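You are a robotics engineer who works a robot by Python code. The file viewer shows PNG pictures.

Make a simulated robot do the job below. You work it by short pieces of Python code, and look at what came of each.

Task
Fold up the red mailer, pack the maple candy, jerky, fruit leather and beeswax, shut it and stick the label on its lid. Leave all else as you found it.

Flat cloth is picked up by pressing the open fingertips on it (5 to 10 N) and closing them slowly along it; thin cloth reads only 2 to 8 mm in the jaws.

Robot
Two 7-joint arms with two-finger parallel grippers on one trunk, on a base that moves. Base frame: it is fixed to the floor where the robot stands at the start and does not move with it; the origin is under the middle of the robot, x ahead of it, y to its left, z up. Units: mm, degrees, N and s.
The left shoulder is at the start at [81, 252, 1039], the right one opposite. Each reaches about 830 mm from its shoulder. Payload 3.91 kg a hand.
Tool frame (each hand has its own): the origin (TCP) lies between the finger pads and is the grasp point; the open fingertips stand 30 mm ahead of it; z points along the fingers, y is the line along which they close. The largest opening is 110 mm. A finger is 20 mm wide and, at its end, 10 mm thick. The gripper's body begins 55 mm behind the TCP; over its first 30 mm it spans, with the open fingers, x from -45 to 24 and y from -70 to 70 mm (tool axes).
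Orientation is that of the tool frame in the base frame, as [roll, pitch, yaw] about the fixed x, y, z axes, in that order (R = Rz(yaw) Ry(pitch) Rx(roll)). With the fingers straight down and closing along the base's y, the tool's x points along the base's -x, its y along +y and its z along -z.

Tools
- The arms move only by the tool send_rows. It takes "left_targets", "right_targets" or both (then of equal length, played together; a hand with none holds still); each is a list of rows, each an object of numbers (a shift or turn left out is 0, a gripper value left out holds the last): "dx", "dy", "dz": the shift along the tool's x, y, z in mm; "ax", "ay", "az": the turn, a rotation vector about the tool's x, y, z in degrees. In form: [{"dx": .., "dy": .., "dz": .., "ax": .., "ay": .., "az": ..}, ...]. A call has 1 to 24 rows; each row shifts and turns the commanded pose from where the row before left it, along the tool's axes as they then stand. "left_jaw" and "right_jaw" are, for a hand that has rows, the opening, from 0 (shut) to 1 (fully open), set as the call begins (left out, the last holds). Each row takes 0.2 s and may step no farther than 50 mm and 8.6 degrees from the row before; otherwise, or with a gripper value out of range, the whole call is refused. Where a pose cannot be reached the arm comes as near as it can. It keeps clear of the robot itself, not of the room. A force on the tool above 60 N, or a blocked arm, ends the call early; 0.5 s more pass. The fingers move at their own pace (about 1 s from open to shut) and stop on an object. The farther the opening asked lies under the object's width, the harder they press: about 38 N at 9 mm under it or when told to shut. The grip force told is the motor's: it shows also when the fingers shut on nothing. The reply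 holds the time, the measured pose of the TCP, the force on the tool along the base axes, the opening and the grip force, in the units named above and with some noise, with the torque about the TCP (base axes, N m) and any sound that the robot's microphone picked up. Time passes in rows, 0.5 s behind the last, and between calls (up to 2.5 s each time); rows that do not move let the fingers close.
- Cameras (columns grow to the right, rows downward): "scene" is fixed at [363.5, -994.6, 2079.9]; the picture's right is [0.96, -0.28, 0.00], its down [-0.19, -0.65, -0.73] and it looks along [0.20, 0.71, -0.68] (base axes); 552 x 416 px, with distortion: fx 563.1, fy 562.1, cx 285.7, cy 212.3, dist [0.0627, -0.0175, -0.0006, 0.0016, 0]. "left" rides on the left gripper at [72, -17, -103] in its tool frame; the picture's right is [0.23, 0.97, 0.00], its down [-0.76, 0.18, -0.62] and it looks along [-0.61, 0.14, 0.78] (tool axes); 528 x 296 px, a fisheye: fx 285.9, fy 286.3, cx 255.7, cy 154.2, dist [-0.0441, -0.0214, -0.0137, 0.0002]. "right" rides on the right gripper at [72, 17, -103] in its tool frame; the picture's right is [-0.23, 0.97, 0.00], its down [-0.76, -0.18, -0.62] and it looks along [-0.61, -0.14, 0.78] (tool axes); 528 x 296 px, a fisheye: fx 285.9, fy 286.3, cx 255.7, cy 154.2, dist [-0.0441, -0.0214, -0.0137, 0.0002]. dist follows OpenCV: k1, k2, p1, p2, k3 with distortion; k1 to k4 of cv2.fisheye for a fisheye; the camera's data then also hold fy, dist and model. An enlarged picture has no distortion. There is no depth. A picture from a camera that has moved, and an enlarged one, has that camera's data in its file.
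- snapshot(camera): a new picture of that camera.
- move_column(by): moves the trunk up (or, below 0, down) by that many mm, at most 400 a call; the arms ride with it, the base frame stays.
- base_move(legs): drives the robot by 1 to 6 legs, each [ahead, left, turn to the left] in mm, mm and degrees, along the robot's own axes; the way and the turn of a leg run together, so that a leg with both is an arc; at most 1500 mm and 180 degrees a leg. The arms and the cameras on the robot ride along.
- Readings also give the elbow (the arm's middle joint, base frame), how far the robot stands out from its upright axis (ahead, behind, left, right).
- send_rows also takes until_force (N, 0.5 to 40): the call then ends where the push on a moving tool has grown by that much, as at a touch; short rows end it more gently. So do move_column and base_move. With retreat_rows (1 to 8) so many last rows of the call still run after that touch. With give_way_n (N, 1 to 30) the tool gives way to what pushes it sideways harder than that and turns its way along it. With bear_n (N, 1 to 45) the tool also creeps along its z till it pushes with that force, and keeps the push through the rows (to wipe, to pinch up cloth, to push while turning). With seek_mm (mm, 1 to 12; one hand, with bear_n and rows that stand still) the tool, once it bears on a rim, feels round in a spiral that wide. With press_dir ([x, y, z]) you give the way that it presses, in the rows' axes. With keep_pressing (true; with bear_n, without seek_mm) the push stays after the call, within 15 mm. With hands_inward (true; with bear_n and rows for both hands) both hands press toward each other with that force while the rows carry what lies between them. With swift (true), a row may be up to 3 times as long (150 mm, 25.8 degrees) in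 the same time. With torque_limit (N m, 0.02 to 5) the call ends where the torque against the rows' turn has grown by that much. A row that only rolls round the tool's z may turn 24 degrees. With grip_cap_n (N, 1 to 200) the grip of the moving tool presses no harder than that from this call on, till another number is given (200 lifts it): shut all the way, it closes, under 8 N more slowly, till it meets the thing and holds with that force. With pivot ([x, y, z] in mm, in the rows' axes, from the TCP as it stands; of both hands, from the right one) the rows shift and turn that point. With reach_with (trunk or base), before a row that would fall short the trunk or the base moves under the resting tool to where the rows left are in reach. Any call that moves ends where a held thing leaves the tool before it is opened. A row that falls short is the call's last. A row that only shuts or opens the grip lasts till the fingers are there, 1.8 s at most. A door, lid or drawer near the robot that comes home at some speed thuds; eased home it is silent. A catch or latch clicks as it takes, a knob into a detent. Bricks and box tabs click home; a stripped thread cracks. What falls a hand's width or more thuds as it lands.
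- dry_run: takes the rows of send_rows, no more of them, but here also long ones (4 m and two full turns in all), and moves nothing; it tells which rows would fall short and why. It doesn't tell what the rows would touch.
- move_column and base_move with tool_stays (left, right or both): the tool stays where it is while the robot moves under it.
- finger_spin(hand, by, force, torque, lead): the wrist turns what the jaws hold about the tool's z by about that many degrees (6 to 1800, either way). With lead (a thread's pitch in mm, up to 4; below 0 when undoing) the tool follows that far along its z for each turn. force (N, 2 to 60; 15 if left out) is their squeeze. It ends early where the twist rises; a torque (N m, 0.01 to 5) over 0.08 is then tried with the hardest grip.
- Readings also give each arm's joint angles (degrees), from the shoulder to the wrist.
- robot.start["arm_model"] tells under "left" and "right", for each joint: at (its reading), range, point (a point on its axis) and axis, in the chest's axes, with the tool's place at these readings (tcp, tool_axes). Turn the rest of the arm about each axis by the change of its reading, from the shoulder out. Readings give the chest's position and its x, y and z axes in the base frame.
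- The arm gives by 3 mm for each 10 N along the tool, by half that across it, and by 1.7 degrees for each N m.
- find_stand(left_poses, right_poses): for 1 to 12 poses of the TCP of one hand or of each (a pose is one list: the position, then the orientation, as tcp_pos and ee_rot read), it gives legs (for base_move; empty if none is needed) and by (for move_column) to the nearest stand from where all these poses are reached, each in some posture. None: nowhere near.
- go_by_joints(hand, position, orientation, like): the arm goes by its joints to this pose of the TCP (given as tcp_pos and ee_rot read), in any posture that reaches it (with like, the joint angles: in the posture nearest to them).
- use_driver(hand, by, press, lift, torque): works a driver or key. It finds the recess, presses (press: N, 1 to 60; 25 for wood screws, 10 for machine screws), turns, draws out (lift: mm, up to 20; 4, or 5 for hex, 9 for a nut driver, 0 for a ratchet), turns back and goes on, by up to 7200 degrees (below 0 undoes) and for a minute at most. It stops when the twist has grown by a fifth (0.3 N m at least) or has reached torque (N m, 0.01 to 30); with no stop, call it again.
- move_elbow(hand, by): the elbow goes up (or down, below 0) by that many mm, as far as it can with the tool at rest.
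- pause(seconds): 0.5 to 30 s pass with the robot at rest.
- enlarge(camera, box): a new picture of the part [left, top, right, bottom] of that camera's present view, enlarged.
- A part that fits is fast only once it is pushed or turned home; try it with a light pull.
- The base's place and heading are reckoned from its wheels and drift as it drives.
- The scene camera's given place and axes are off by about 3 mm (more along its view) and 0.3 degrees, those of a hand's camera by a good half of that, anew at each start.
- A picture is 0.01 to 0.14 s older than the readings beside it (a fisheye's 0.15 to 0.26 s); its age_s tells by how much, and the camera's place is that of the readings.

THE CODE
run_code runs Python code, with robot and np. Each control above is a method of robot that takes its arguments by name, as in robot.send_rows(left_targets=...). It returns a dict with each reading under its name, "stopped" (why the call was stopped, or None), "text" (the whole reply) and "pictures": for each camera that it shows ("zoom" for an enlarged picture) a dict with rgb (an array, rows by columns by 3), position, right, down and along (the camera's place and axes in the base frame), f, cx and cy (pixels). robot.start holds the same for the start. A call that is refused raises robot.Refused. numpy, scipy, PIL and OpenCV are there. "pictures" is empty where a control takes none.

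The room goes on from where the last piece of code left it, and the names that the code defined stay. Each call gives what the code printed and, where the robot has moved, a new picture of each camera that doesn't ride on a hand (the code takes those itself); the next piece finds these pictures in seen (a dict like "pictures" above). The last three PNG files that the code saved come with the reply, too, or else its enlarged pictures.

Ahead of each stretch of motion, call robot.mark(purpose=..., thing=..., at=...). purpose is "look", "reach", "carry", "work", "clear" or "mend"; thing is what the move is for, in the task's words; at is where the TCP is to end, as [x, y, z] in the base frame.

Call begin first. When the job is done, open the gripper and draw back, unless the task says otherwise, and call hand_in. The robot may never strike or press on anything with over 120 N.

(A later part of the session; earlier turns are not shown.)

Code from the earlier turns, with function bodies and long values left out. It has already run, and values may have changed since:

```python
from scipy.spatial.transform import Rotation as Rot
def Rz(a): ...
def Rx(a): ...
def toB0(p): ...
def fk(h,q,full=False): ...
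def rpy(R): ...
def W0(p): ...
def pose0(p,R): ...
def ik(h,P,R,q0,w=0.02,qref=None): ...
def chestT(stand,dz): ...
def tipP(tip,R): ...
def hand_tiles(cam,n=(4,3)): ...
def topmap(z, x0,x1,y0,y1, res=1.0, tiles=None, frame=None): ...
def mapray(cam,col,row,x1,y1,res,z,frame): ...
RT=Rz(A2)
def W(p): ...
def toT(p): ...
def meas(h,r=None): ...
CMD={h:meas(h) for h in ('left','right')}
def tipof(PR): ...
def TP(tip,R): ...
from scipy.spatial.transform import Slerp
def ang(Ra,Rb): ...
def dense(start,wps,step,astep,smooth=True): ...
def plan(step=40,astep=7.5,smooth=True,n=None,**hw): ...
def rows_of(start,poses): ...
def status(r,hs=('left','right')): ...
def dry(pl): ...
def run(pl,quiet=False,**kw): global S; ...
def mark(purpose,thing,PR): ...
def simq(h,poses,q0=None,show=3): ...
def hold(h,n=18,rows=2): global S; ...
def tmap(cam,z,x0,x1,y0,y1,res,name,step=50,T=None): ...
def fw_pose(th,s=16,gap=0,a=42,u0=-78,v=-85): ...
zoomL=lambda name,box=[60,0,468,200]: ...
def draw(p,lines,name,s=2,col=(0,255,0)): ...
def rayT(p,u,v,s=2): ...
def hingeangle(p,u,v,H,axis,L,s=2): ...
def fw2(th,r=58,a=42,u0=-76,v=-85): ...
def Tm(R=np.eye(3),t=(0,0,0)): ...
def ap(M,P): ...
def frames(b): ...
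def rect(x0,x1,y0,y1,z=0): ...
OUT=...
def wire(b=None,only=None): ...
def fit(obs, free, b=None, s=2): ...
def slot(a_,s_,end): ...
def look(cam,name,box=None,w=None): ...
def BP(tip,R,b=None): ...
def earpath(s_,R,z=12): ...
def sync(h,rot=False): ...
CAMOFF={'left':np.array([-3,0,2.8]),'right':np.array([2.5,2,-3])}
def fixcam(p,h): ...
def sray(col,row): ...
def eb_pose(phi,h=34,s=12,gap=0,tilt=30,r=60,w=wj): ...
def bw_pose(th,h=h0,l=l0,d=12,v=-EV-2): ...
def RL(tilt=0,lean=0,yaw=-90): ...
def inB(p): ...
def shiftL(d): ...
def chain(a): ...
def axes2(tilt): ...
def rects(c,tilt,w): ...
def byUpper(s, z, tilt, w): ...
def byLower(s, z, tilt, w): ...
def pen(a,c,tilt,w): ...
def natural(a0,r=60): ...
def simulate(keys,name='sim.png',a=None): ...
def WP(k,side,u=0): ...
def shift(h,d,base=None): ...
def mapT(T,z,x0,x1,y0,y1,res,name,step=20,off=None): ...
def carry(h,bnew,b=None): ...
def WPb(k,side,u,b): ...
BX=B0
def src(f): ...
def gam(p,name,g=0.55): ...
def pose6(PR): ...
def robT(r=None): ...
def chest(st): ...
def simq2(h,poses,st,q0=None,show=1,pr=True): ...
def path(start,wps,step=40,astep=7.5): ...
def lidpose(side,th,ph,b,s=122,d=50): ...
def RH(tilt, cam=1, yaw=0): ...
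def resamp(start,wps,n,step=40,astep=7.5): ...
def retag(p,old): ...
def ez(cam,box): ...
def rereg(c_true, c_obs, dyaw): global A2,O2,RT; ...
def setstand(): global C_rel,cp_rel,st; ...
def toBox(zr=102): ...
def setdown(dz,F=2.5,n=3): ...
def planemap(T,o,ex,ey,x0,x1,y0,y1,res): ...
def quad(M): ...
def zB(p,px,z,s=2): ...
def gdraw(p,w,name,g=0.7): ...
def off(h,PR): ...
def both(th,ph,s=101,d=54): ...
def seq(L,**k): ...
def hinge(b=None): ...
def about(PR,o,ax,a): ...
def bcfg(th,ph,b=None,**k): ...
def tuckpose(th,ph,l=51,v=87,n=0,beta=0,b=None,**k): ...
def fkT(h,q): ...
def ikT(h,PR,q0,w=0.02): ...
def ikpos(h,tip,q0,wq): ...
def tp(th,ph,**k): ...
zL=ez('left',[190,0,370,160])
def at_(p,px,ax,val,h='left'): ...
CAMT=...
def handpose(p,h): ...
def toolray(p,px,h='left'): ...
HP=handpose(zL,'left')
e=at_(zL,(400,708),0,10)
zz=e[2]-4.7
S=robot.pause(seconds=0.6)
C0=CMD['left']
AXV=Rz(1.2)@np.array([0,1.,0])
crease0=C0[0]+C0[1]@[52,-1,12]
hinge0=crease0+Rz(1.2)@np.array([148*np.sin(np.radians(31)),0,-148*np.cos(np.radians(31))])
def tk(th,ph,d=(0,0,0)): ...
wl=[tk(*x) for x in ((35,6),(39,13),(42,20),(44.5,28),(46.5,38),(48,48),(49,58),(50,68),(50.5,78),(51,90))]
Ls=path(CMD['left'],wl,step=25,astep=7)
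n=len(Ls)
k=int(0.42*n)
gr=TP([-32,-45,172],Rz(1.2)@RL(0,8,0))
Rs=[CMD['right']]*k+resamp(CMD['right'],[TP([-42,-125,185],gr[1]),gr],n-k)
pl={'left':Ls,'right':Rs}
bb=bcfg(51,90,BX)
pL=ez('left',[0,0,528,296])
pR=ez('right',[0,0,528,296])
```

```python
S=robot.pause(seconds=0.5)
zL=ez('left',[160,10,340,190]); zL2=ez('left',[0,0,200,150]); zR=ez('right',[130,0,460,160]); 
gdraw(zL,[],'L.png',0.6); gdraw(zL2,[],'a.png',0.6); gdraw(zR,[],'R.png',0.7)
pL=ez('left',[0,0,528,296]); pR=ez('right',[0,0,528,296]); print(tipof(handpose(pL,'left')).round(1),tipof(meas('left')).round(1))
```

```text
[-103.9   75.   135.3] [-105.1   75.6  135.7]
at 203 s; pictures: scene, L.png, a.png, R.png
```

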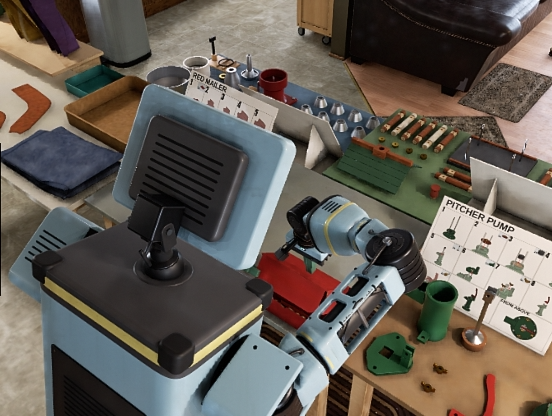

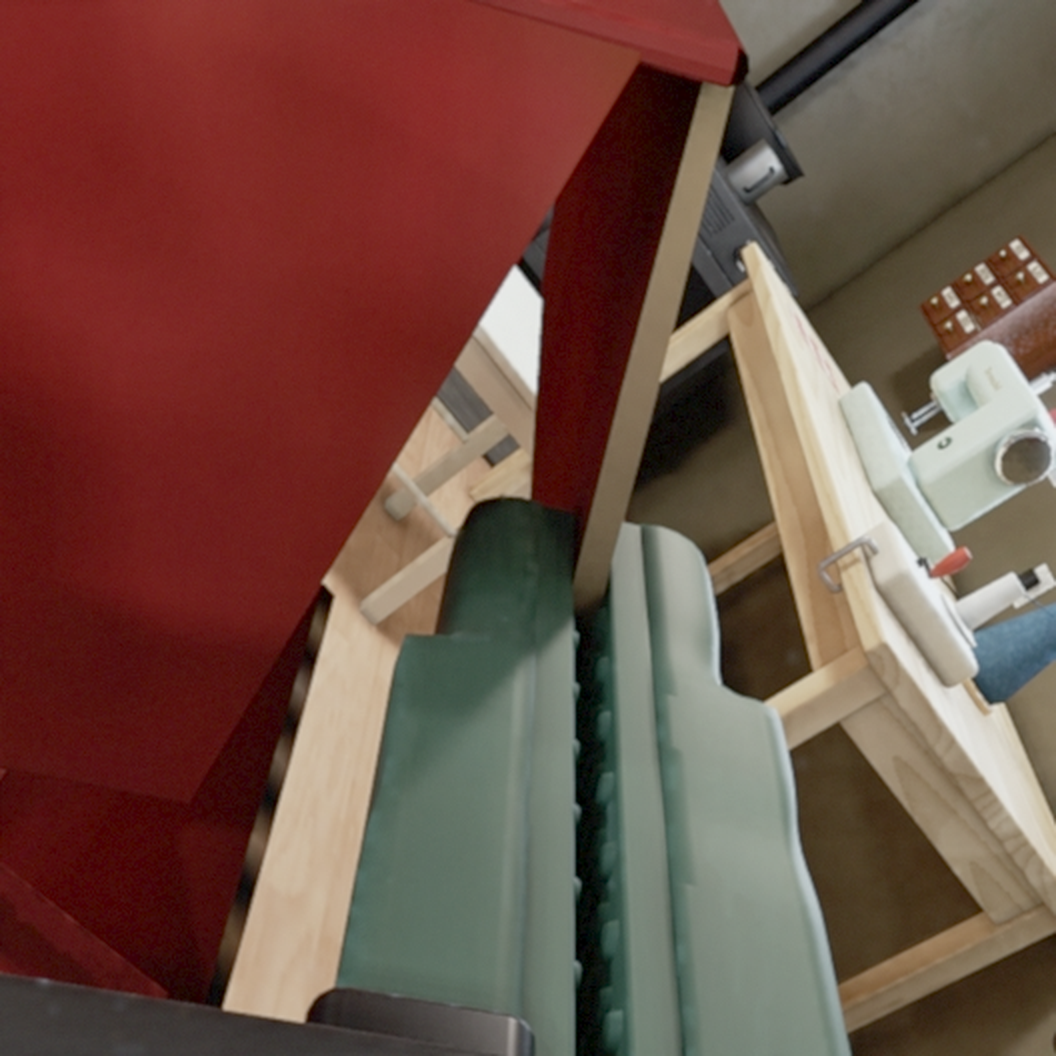

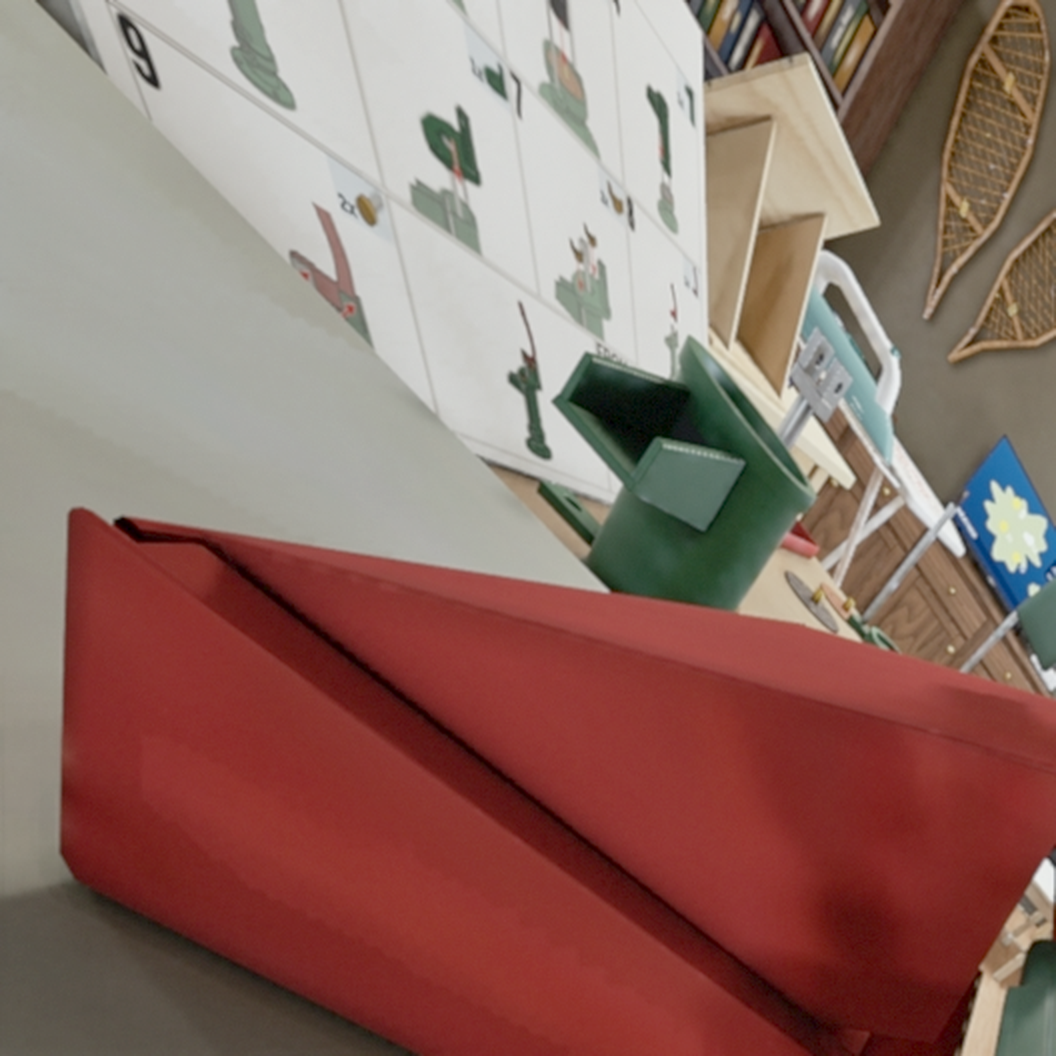

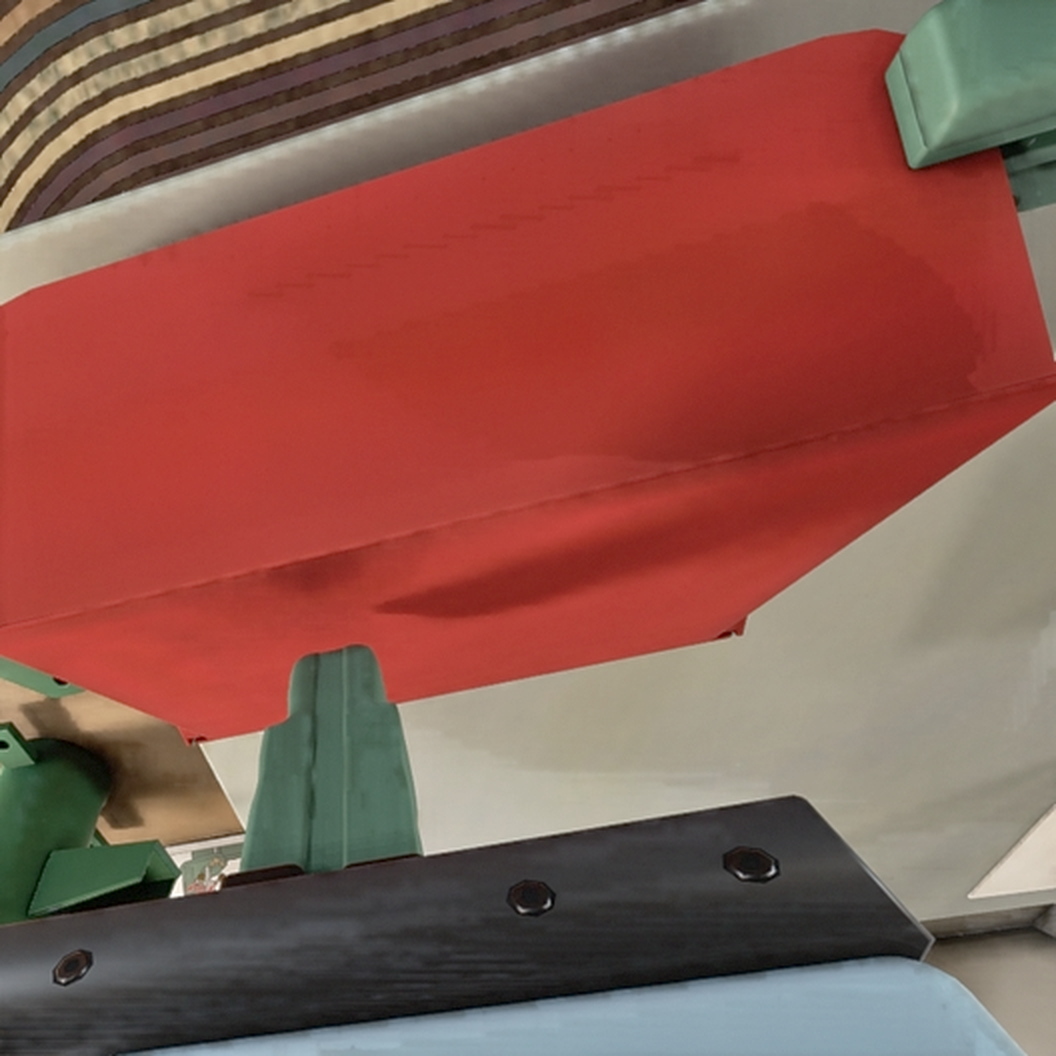

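```python
print(OUT['oL'],OUT['sL'])
obsL=[(zL,'lid',[148,107.2,0],(738,66)),(zL,'dL',[141,1.5,-1.5],(640,60)),(zL,'dL',[117,70,-1.5],(188,803)),(zL,'dL',[[141,0,-1.5],[117,70,-1.5]],(400,452)),
      (zL,'fw',[[-78,-100,0],[-78,100,0]],(322,610)),(zL,'fw',[[-78,-100,0],[-78,100,0]],(222,990)),
      (zL,'tuck',[[0,102.5,0],[55,102.5,0]],(712,110)),(zL,'tuck',[[0,102.5,0],[55,102.5,0]],(600,560)),(zL,'tuck',[[74,-80,1.5],[74,80,1.5]],(535,450)),
      (zL2,'oL',[77.7,79.2,-1.5],(72,509)),(zL2,'oL',[[-70,0,-1.5],[70,0,-1.5]],(250,972)),(zL2,'oL',[[77.7,0,-1.5],[77.7,70,-1.5]],(62,800)),(zL2,'oL',[[-70,80,-1],[70,80,-1]],(500,815))]
obsR=[(zR,'tuck',[[74,-80,-1.5],[74,80,-1.5]],(200,229)),(zR,'tuck',[[74,-80,-1.5],[74,80,-1.5]],(700,68)),(zR,'lid',[[148,-100,-1.5],[148,100,-1.5]],(100,607)),(zR,'lid',[[148,-100,-1.5],[148,100,-1.5]],(800,440)),
      (zR,'lid',[[0,-100,-1.5],[0,100,-1.5]],(450,693)),(zR,'lid',[[0,-100,-1.5],[0,100,-1.5]],(650,652)),(zR,'lid',[[0,107.2,-1.5],[148,107.2,-1.5]],(900,508)),(zR,'lid',[[0,-107.2,-1.5],[148,-107.2,-1.5]],(100,700)),(zR,'tuck',[[0,102.5,-1.5],[55,102.5,-1.5]],(1030,270))]
b0=bcfg(51,90,BX)
def gap(b):
    F=frames(b); h=F['lid'][:3,3]; w=ap(F['fw'],[-78,0,1.5])[0]; t=ap(F['tuck'],[74,0,-1.5])[0]
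    print(' theta %.1f tuck %.1f D %.1f r %.1f  hinge'%(b['lid']+b['bw']-90+b['pitch']*-1,b['tuck'],np.linalg.norm(w-h),np.linalg.norm(t-h)),h.round(1),'wall',w.round(1),'tip',t.round(1))
b1=fit(obsL+obsR,['u','v','yaw','z','bw','lid','tuck','fw','oL'],b0); gap(b1)
b2=fit(obsL+obsR,['u','v','yaw','z','pitch','roll','bw','lid','tuck','fw','oL'],b0); gap(b2)
b3=fit(obsL,['u','v','z','bw','lid','tuck','fw','oL'],b0); gap(b3)
b4=fit(obsR,['u','v','yaw','z','lid','tuck'],b0); gap(b4)
gdraw(zL,wire(b1,['lid','dL','tuck','fw','sL','oL']),'L.png',0.6); gdraw(zL2,wire(b1,['lid','dL','tuck','fw','sL','oL','bw']),'a.png',0.6)
```

```text
[[[-77.7, 0, 0], [77.7, 0, 0], [77.7, 79.2, 0], [-77.7, 79.2, 0], [-77.7, 0, 0]]] [[[-73.5, 0, 0], [73.5, 0, 0], [73.5, 6.3, 0], [-73.5, 6.3, 0], [-73.5, 0, 0]]]
{'u': -29.1, 'v': -11.9, 'yaw': 0.7, 'z': 1.9, 'bw': 92.2, 'lid': 48.5, 'tuck': 88.2, 'fw': 87.8, 'oL': 89.1} rms 0.92
 theta 50.8 tuck 88.2 D 153.8 r 168.8  hinge [ 45.6 -10.9  81.1] wall [-108.2  -12.8   81.2] tip [-118.7  -13.   119.8]
{'u': -28.6, 'v': -11.4, 'yaw': 0.8, 'z': 0.5, 'pitch': -0.8, 'roll': 0.4, 'bw': 91.6, 'lid': 48.5, 'tuck': 87.8, 'fw': 87.3, 'oL': 88.9} rms 0.89
 theta 50.9 tuck 87.8 D 155.4 r 169.3  hinge [ 45.9 -11.   80.8] wall [-109.5  -13.2   78.7] tip [-118.8  -13.6  119.4]
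{'u': -29.8, 'v': -10.2, 'z': 3.2, 'bw': 90.0, 'lid': 50.9, 'tuck': 88.4, 'fw': 89.3, 'oL': 89.7} rms 0.24
 theta 50.8 tuck 88.4 D 154.9 r 168.6  hinge [48.  -8.6 82.5] wall [-106.8  -11.8   82.5] tip [-116.1  -12.   120.9]
{'u': -33.6, 'v': -13.5, 'yaw': 1.1, 'z': 5.4, 'lid': 50.1, 'tuck': 90.8} rms 0.19
 theta 51.1 tuck 90.8 D 155.9 r 165.9  hinge [ 42.8 -12.   84.6] wall [-113.1  -15.1   84.6] tip [-119.2  -15.2  120.4]
at 203 s; pictures: L.png, a.png
```

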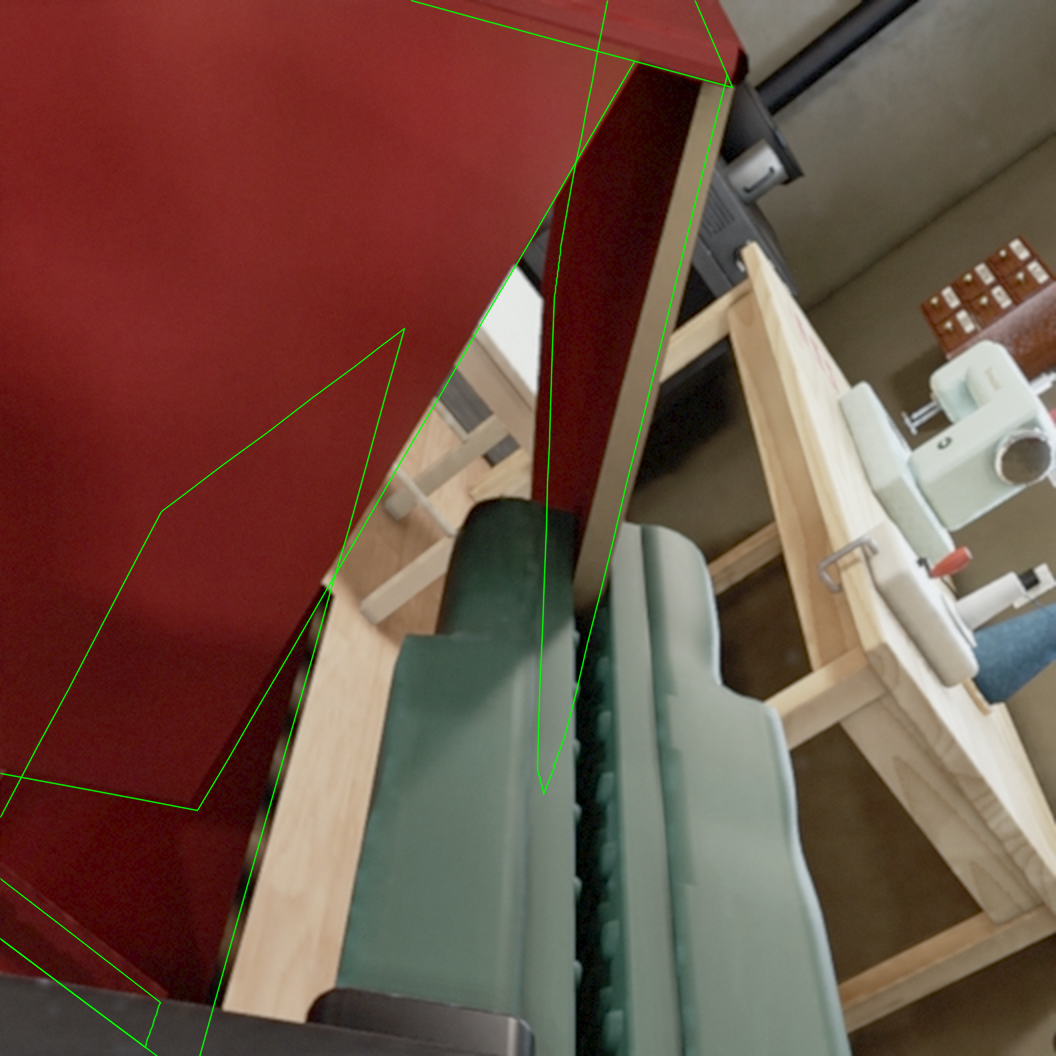

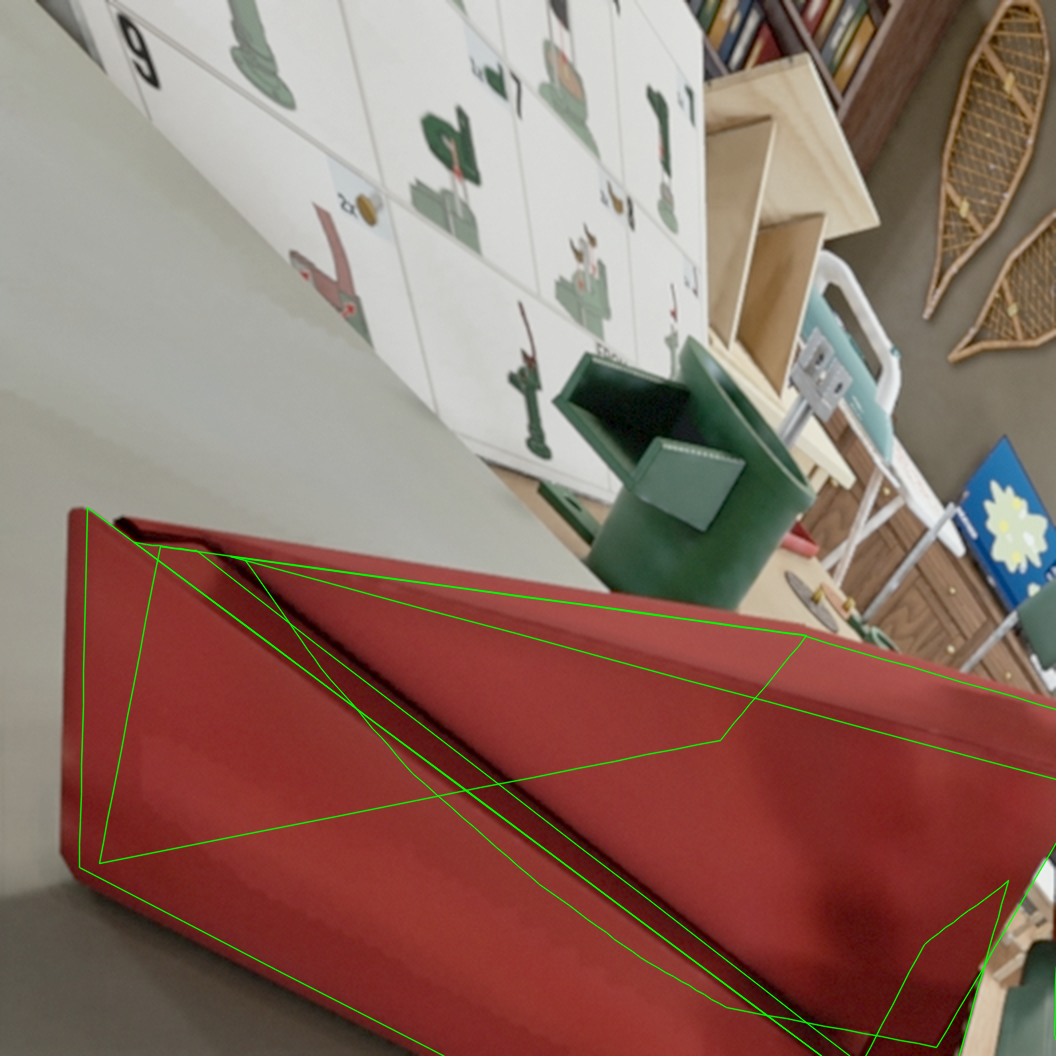

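```python
HP=handpose(zL,'left')
def inTool(X,HP): return ((np.atleast_2d(X)-HP[0])@HP[1]).round(1)
F=frames(b3)
print('crease',inTool(ap(F['tuck'],[0,102.5,0]),HP),'tip',inTool(ap(F['tuck'],[74,85,0]),HP),'dL edge',inTool(ap(F['dL'],[[141,0,0],[117,70,0]]),HP))
print('spine',inTool(ap(F['sL'],[[-73.5,0,-1.5],[-73.5,7.8,-1.5]]),HP))
print('finger back: ',at_(zL,(440,632),0,9),at_(zL,(405,637),0,9))
cr=inTool(ap(F['tuck'],[0,102.5,0]),HP)[0][:2]; E=inTool(ap(F['dL'],[[141,0,0],[117,70,0]]),HP)[:,:2]
for dphi in (0,8,10,12,13,14,15,16):
    for sg in (1,):
        a=np.radians(dphi)*sg; Q=np.array([[np.cos(a),-np.sin(a)],[np.sin(a),np.cos(a)]])
        best=None
        for Qx in (Q,Q.T):
            Ee=(E-cr)@Qx.T+cr; y10=Ee[0,1]+(Ee[1,1]-Ee[0,1])*(10-Ee[0,0])/(Ee[1,0]-Ee[0,0]); best=y10 if best is None else max(best,y10)
        bb=dict(b3); bb['tuck']=b3['tuck']+dphi; Fq=frames(bb); r_=np.linalg.norm(ap(Fq['tuck'],[74,0,-1.5])[0]-Fq['lid'][:3,3])
        print(dphi,'phi %.1f edge y at x=10: %.1f  r %.1f'%(bb['tuck'],best,r_))
```

```text
crease [[53.8 -1.5 14.1]] tip [[-20.1   0.2  31.8]] dL edge [[ 53.9  -8.5   9.4]
 [-16.  -32.8   7.8]]
spine [[-39.5 -30.9  -1.2]
 [-39.5 -30.9   6.6]]
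finger back:  [  9.  -13.6   4. ] [  9.  -16.3   2.1]
0 phi 88.4 edge y at x=10: -23.8  r 168.6
8 phi 96.4 edge y at x=10: -16.9  r 159.3
10 phi 98.4 edge y at x=10: -15.3  r 156.9
12 phi 100.4 edge y at x=10: -13.7  r 154.5
13 phi 101.4 edge y at x=10: -12.9  r 153.2
14 phi 102.4 edge y at x=10: -12.1  r 152.0
15 phi 103.4 edge y at x=10: -11.4  r 150.8
16 phi 104.4 edge y at x=10: -10.6  r 149.5
at 203 s; pictures: none, as the robot has not moved
```

```python
wl=[tk(53,96,(1,0,0)),tk(56,101,(2.5,0,0)),tk(59.3,103.5,(4,0,0))]
gr=TP([-30,-46,147],Rz(1.2)@RL(0,8,0))
pl=plan(n=5,left=wl,right=[gr]); mark('work','red mailer: tuck flap',wl[-1])
run(pl,quiet=True); S=robot.pause(seconds=0.5); status(S)
zL=ez('left',[160,10,340,190]); zL2=ez('left',[0,0,200,150]); zR=ez('right',[130,0,460,160]); 
gdraw(zL,[],'L.png',0.6); gdraw(zL2,[],'a.png',0.6); gdraw(zR,[],'R.png',0.7)
print(tipof(handpose(zL,'left')).round(1),tipof(handpose(zR,'right')).round(1))
```

```text
left: tip [-96.1  74.5 110.6] z-dir [ 0.02 -1.   -0.  ] dev [1.3 0.6 1.2] 0.9deg F [-0.5 -0.   0.7] M [ 0.24  0.24 -0.04] w 1.7 g 37.9 q [45, 40, -51, 85, -36, 60, -85]
 right: tip [-30.5 -45.8 148.3] z-dir [ 0.14  0.   -0.99] dev [-0.4  0.3  1.3] 0.2deg F [-0.2 -0.2  0.8] M [ 0.   -0.05  0.01] w 0.0 g 29.5 q [120, 13, -117, 94, 94, -65, 80]
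 t 204.5 stopped: None ['stops so far: 1']
[-94.8  74.4 110.1] [-28.7 -44.7 148.8]
at 204 s; pictures: scene, L.png, a.png, R.png
```

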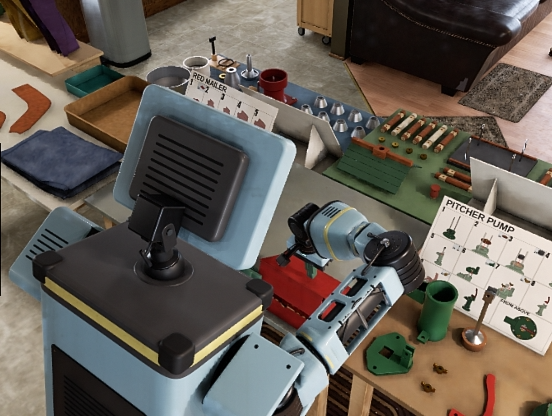

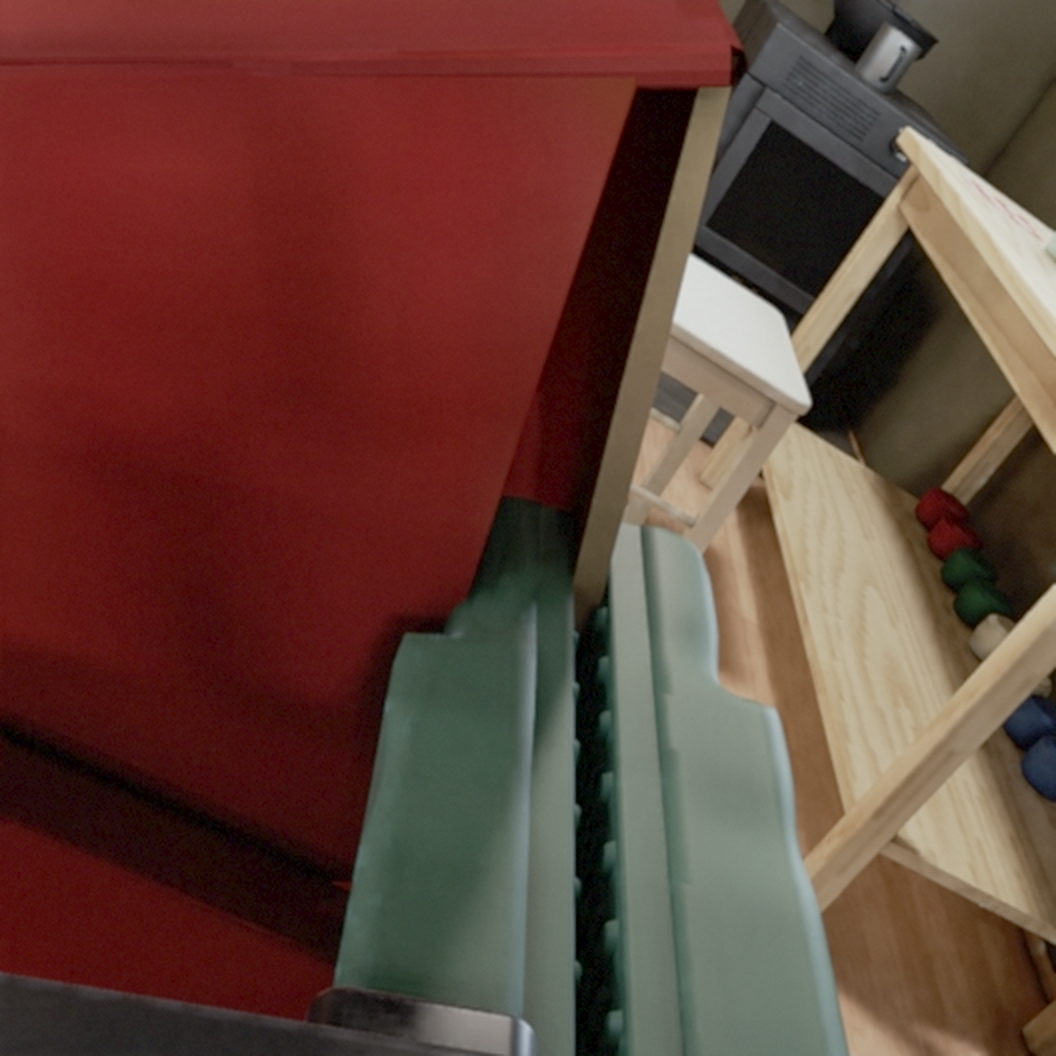

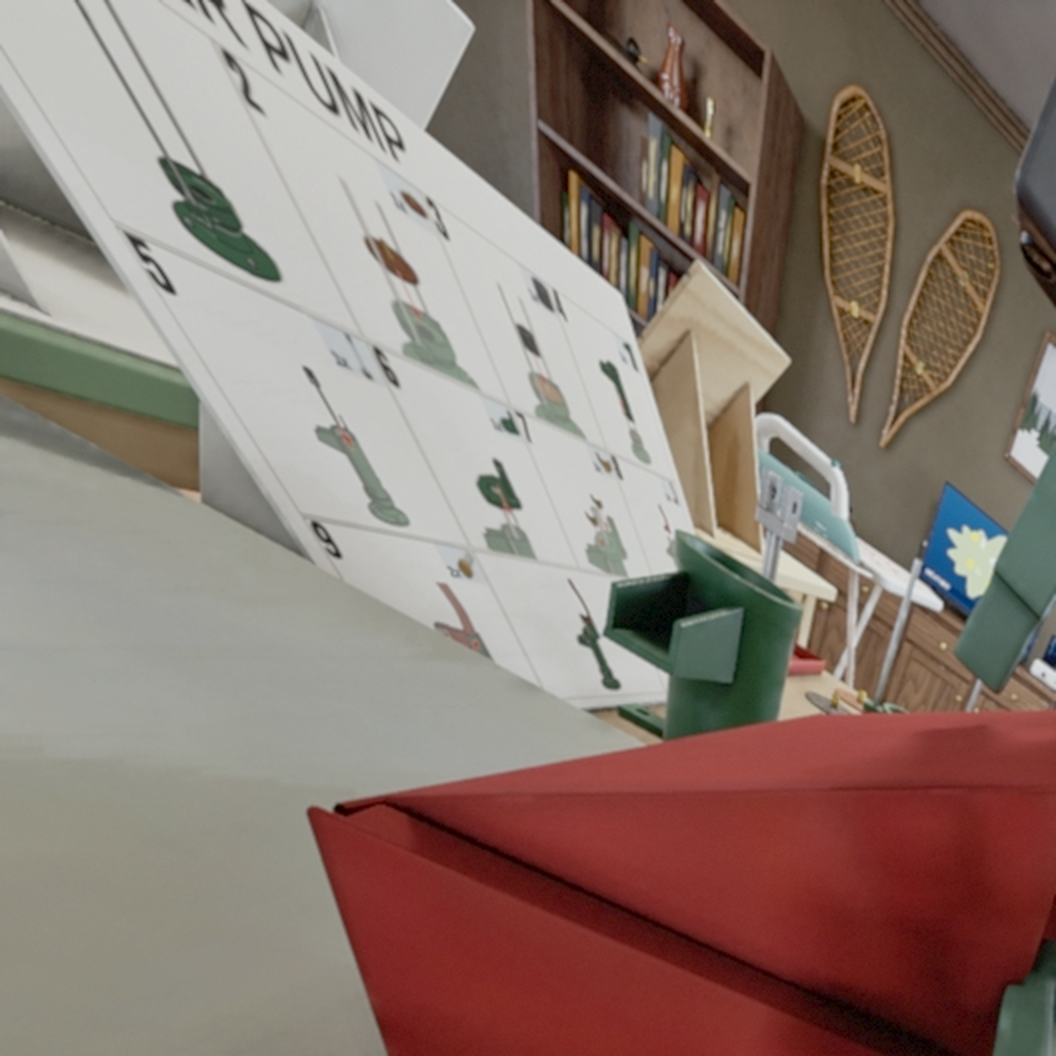

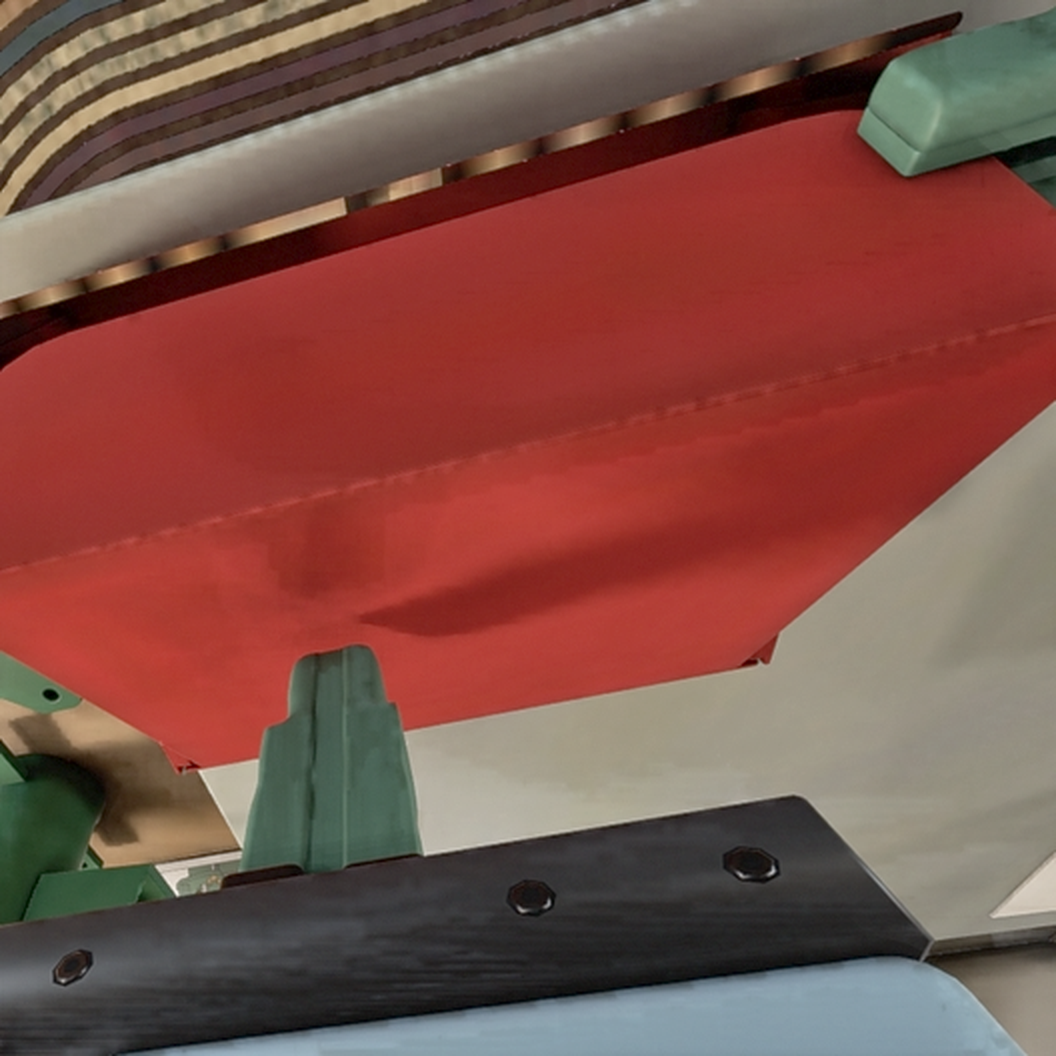

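```python
wl=[tk(65,103.5,(4,0,0))]; gr=TP([-30,-46,134.5],Rz(1.2)@RL(0,8,0))
pl=plan(n=5,left=wl,right=[gr]); mark('work','red mailer: tuck flap',wl[-1])
c0=dict(CMD); r=run(pl,until_force=4)
def resync(h,c0,c1):
    m=meas(h); d=c1[0]-c0[0]; t=float(np.clip((m[0]-c0[0])@d/(d@d),0,1))
    CMD[h]=(c0[0]+t*d,Slerp([0,1],Rot.from_matrix([c0[1],c1[1]]))(t).as_matrix()); return t
if r['stopped']: print([resync(h,c0[h],pl[h][-1]) for h in pl])
zL=ez('left',[160,10,340,190]); zL2=ez('left',[0,0,200,150]); zR=ez('right',[130,0,460,160]); 
gdraw(zL,[],'L.png',0.6); gdraw(zR,[],'R.png',0.7)
print(tipof(handpose(zL,'left')).round(1),tipof(handpose(zR,'right')).round(1))
```

```text
left: tip [-98.7  75.   96.1] z-dir [ 0.02 -1.   -0.  ] dev [0.6 1.2 1. ] 0.8deg F [-0.2  0.9 -0.5] M [0.06 0.18 0.06] w 1.9 g 37.8 q [44, 39, -50, 82, -37, 62, -92]
 right: tip [-28.7 -45.3 138.4] z-dir [ 0.14  0.   -0.99] dev [1.4 0.7 3.9] 0.2deg F [-0.2  0.2 -0.2] M [-0.01 -0.01 -0.01] w 0.0 g 29.6 q [119, 13, -117, 93, 93, -64, 81]
 t 206.3 stopped: stopped in row 5 (left hand): the force on the tool changed by as much as was asked; the commanded pose now lies on the row's line, as far along as the tool got ["left joints allow a turn about the tool's z of: [90.0, -320.0]", "right joints allow a turn about the tool's z of: [90.0, -250.0]", 'stops so far: 1', "stopped in row 5 (left hand): the force on the tool changed by as much as was asked; the commanded pose now lies on the row's line, as far along as the tool got"]
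[0.9229287999639066, 0.6886433649797664]
[-97.8  74.6  95.2] [-28.8 -45.3 137.4]
at 206 s; pictures: scene, L.png, R.png
```

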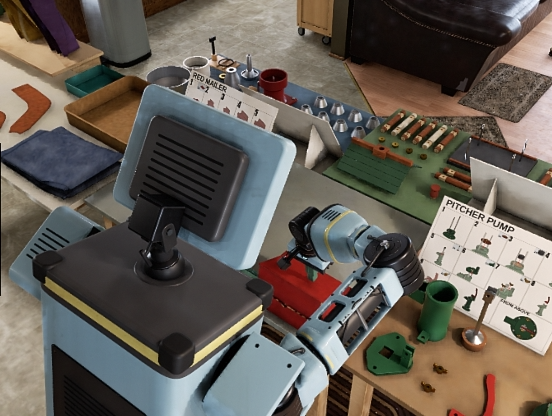

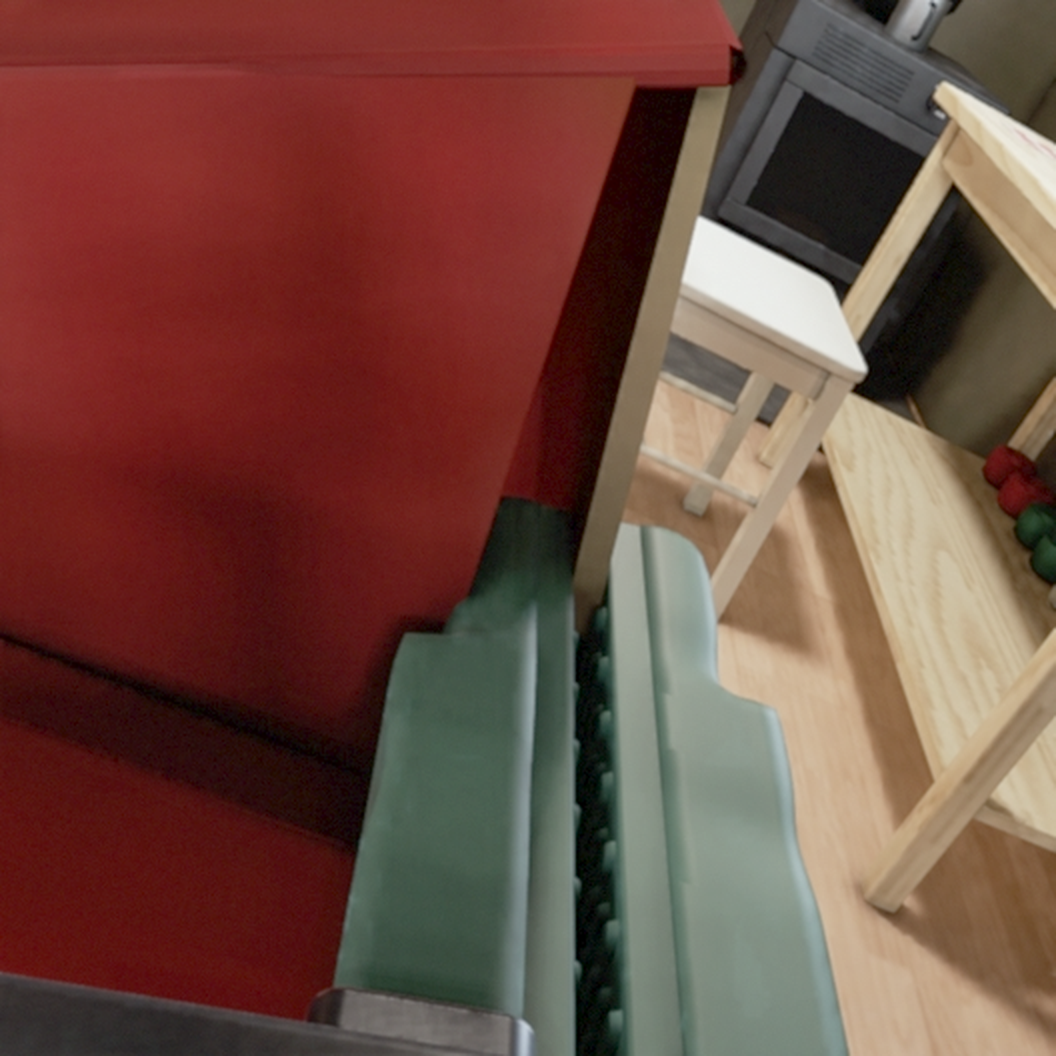

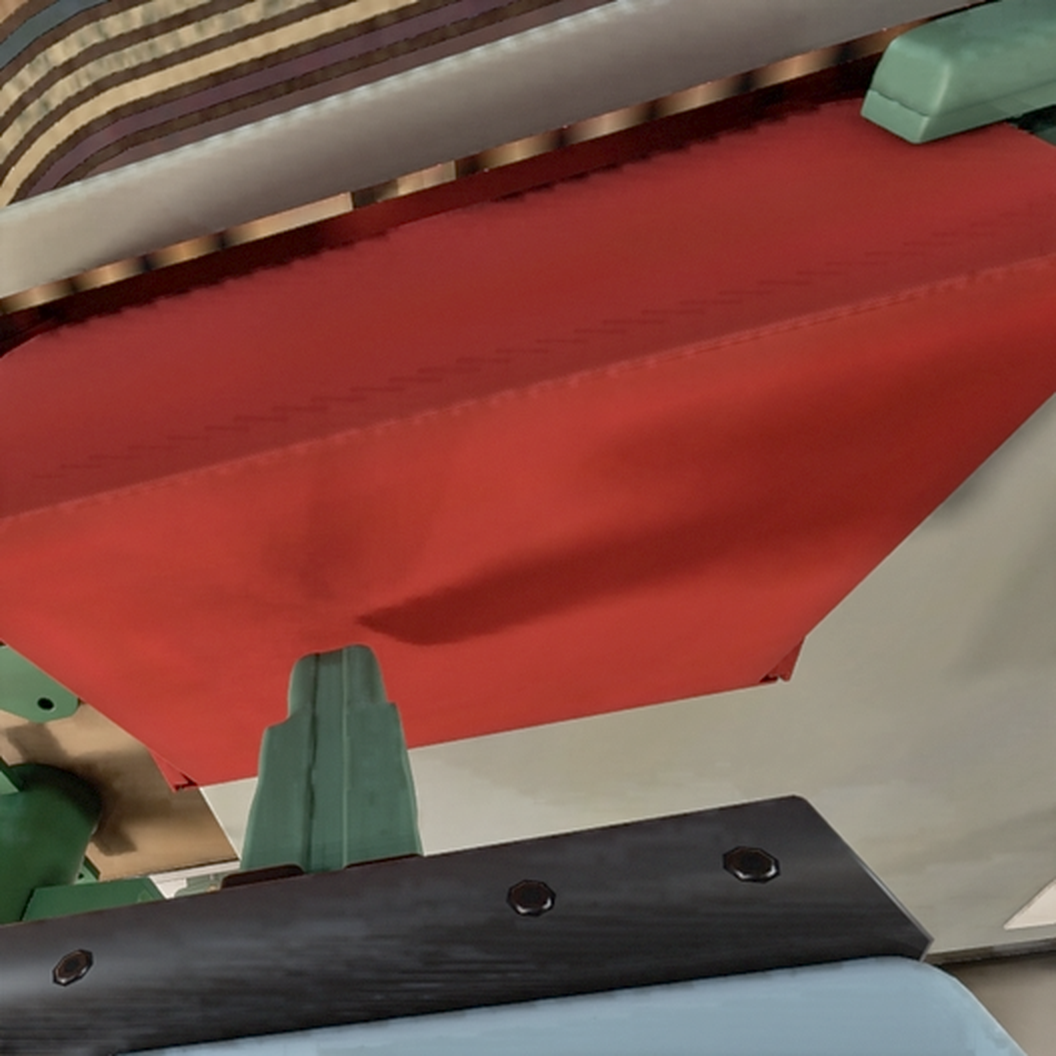

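```python
def touch(h,d,F,n=4):
    c0=CMD[h]; g=(c0[0]+np.array(d,float),c0[1]); r=run(plan(n=n,**{h:[g]}),until_force=F)
    if r['stopped']: resync(h,c0,g)
    return r
mark('work','red mailer: lid',TP([-30,-46,127],CMD['right'][1]))
r=touch('right',[0,0,-16],2.5)
```

```text
left: tip [-98.7  75.   96.2] z-dir [ 0.02 -1.   -0.  ] dev [0.3 1.1 0. ] 0.7deg F [-0.8 -0.6  0.2] M [0.01 0.12 0.01] w 1.5 g 37.5 q [44, 39, -50, 83, -37, 62, -92]
 right: tip [-29.1 -46.6 127.5] z-dir [ 0.14  0.   -0.99] dev [ 1.  -0.6  5.1] 0.2deg F [ 0.4  0.6 -0.8] M [-0.04  0.    0.01] w 0.0 g 29.7 q [118, 13, -118, 93, 92, -63, 81]
 t 207.7 stopped: stopped in row 4 (right hand): the force on the tool changed by as much as was asked; the commanded pose now lies on the row's line, as far along as the tool got ["right joints allow a turn about the tool's z of: [90.0, -250.0]", 'stops so far: 1', "stopped in row 4 (right hand): the force on the tool changed by as much as was asked; the commanded pose now lies on the row's line, as far along as the tool got"]
at 208 s; pictures: scene
```

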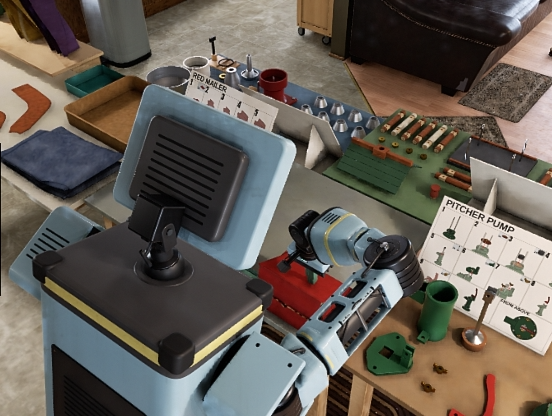

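```python
HG=np.array([50.5,-11,82.]); cR=CMD['right']; cL=CMD['left']
def rarc(c,a):
    t=tipof(c)+[-10,0,-1.4]; t2=HG+Rot.from_rotvec(-np.radians(a)*AXV).as_matrix()@(t-HG); return (c[0]+t2-t,c[1])
l1=(cL[0]+6*cL[1][:,1]+[0,0,1.0],cL[1]); l2=(l1[0]-42*cL[1][:,2]+[0,0,2],cL[1])
print(cL[1][:,1].round(2))
pl={'left':[(0.5*(cL[0]+l1[0]),cL[1]),l1,l1,(0.7*l1[0]+0.3*l2[0],cL[1]),l2],'right':[rarc(cR,1.6),rarc(cR,2.6),rarc(cR,2.8),rarc(cR,2.8),rarc(cR,2.8)]}
mark('clear','red mailer: tuck flap',l2)
run(pl,left_jaw=0.11)
zL=ez('left',[100,0,400,220]); zR=ez('right',[130,0,460,160]); gdraw(zL,[],'L.png',0.6); gdraw(zR,[],'R.png',0.7)
```

```text
[-0.98 -0.02  0.21]
 left: tip [-105.2  117.2  100.3] z-dir [ 0.02 -1.   -0.  ] dev [ 0.6  1.5 -0.1] 0.8deg F [ 0.2 -0.8  0.5] M [-0.01  0.02 -0.02] w 11.7 g 0.0 q [42, 43, -47, 83, -34, 66, -93]
 right: tip [-30.6 -45.6 125.6] z-dir [ 0.14  0.01 -0.99] dev [1.6 0.4 2.6] 0.3deg F [-0.4  0.9  4.1] M [-0.01  0.03  0.02] w 0.0 g 29.1 q [118, 13, -118, 93, 92, -63, 82]
 t 209.2 stopped: None ["left joints allow a turn about the tool's z of: [90.0, -310.0]", "right joints allow a turn about the tool's z of: [90.0, -250.0]", 'stops so far: 1']
at 209 s; pictures: scene, L.png, R.png
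```

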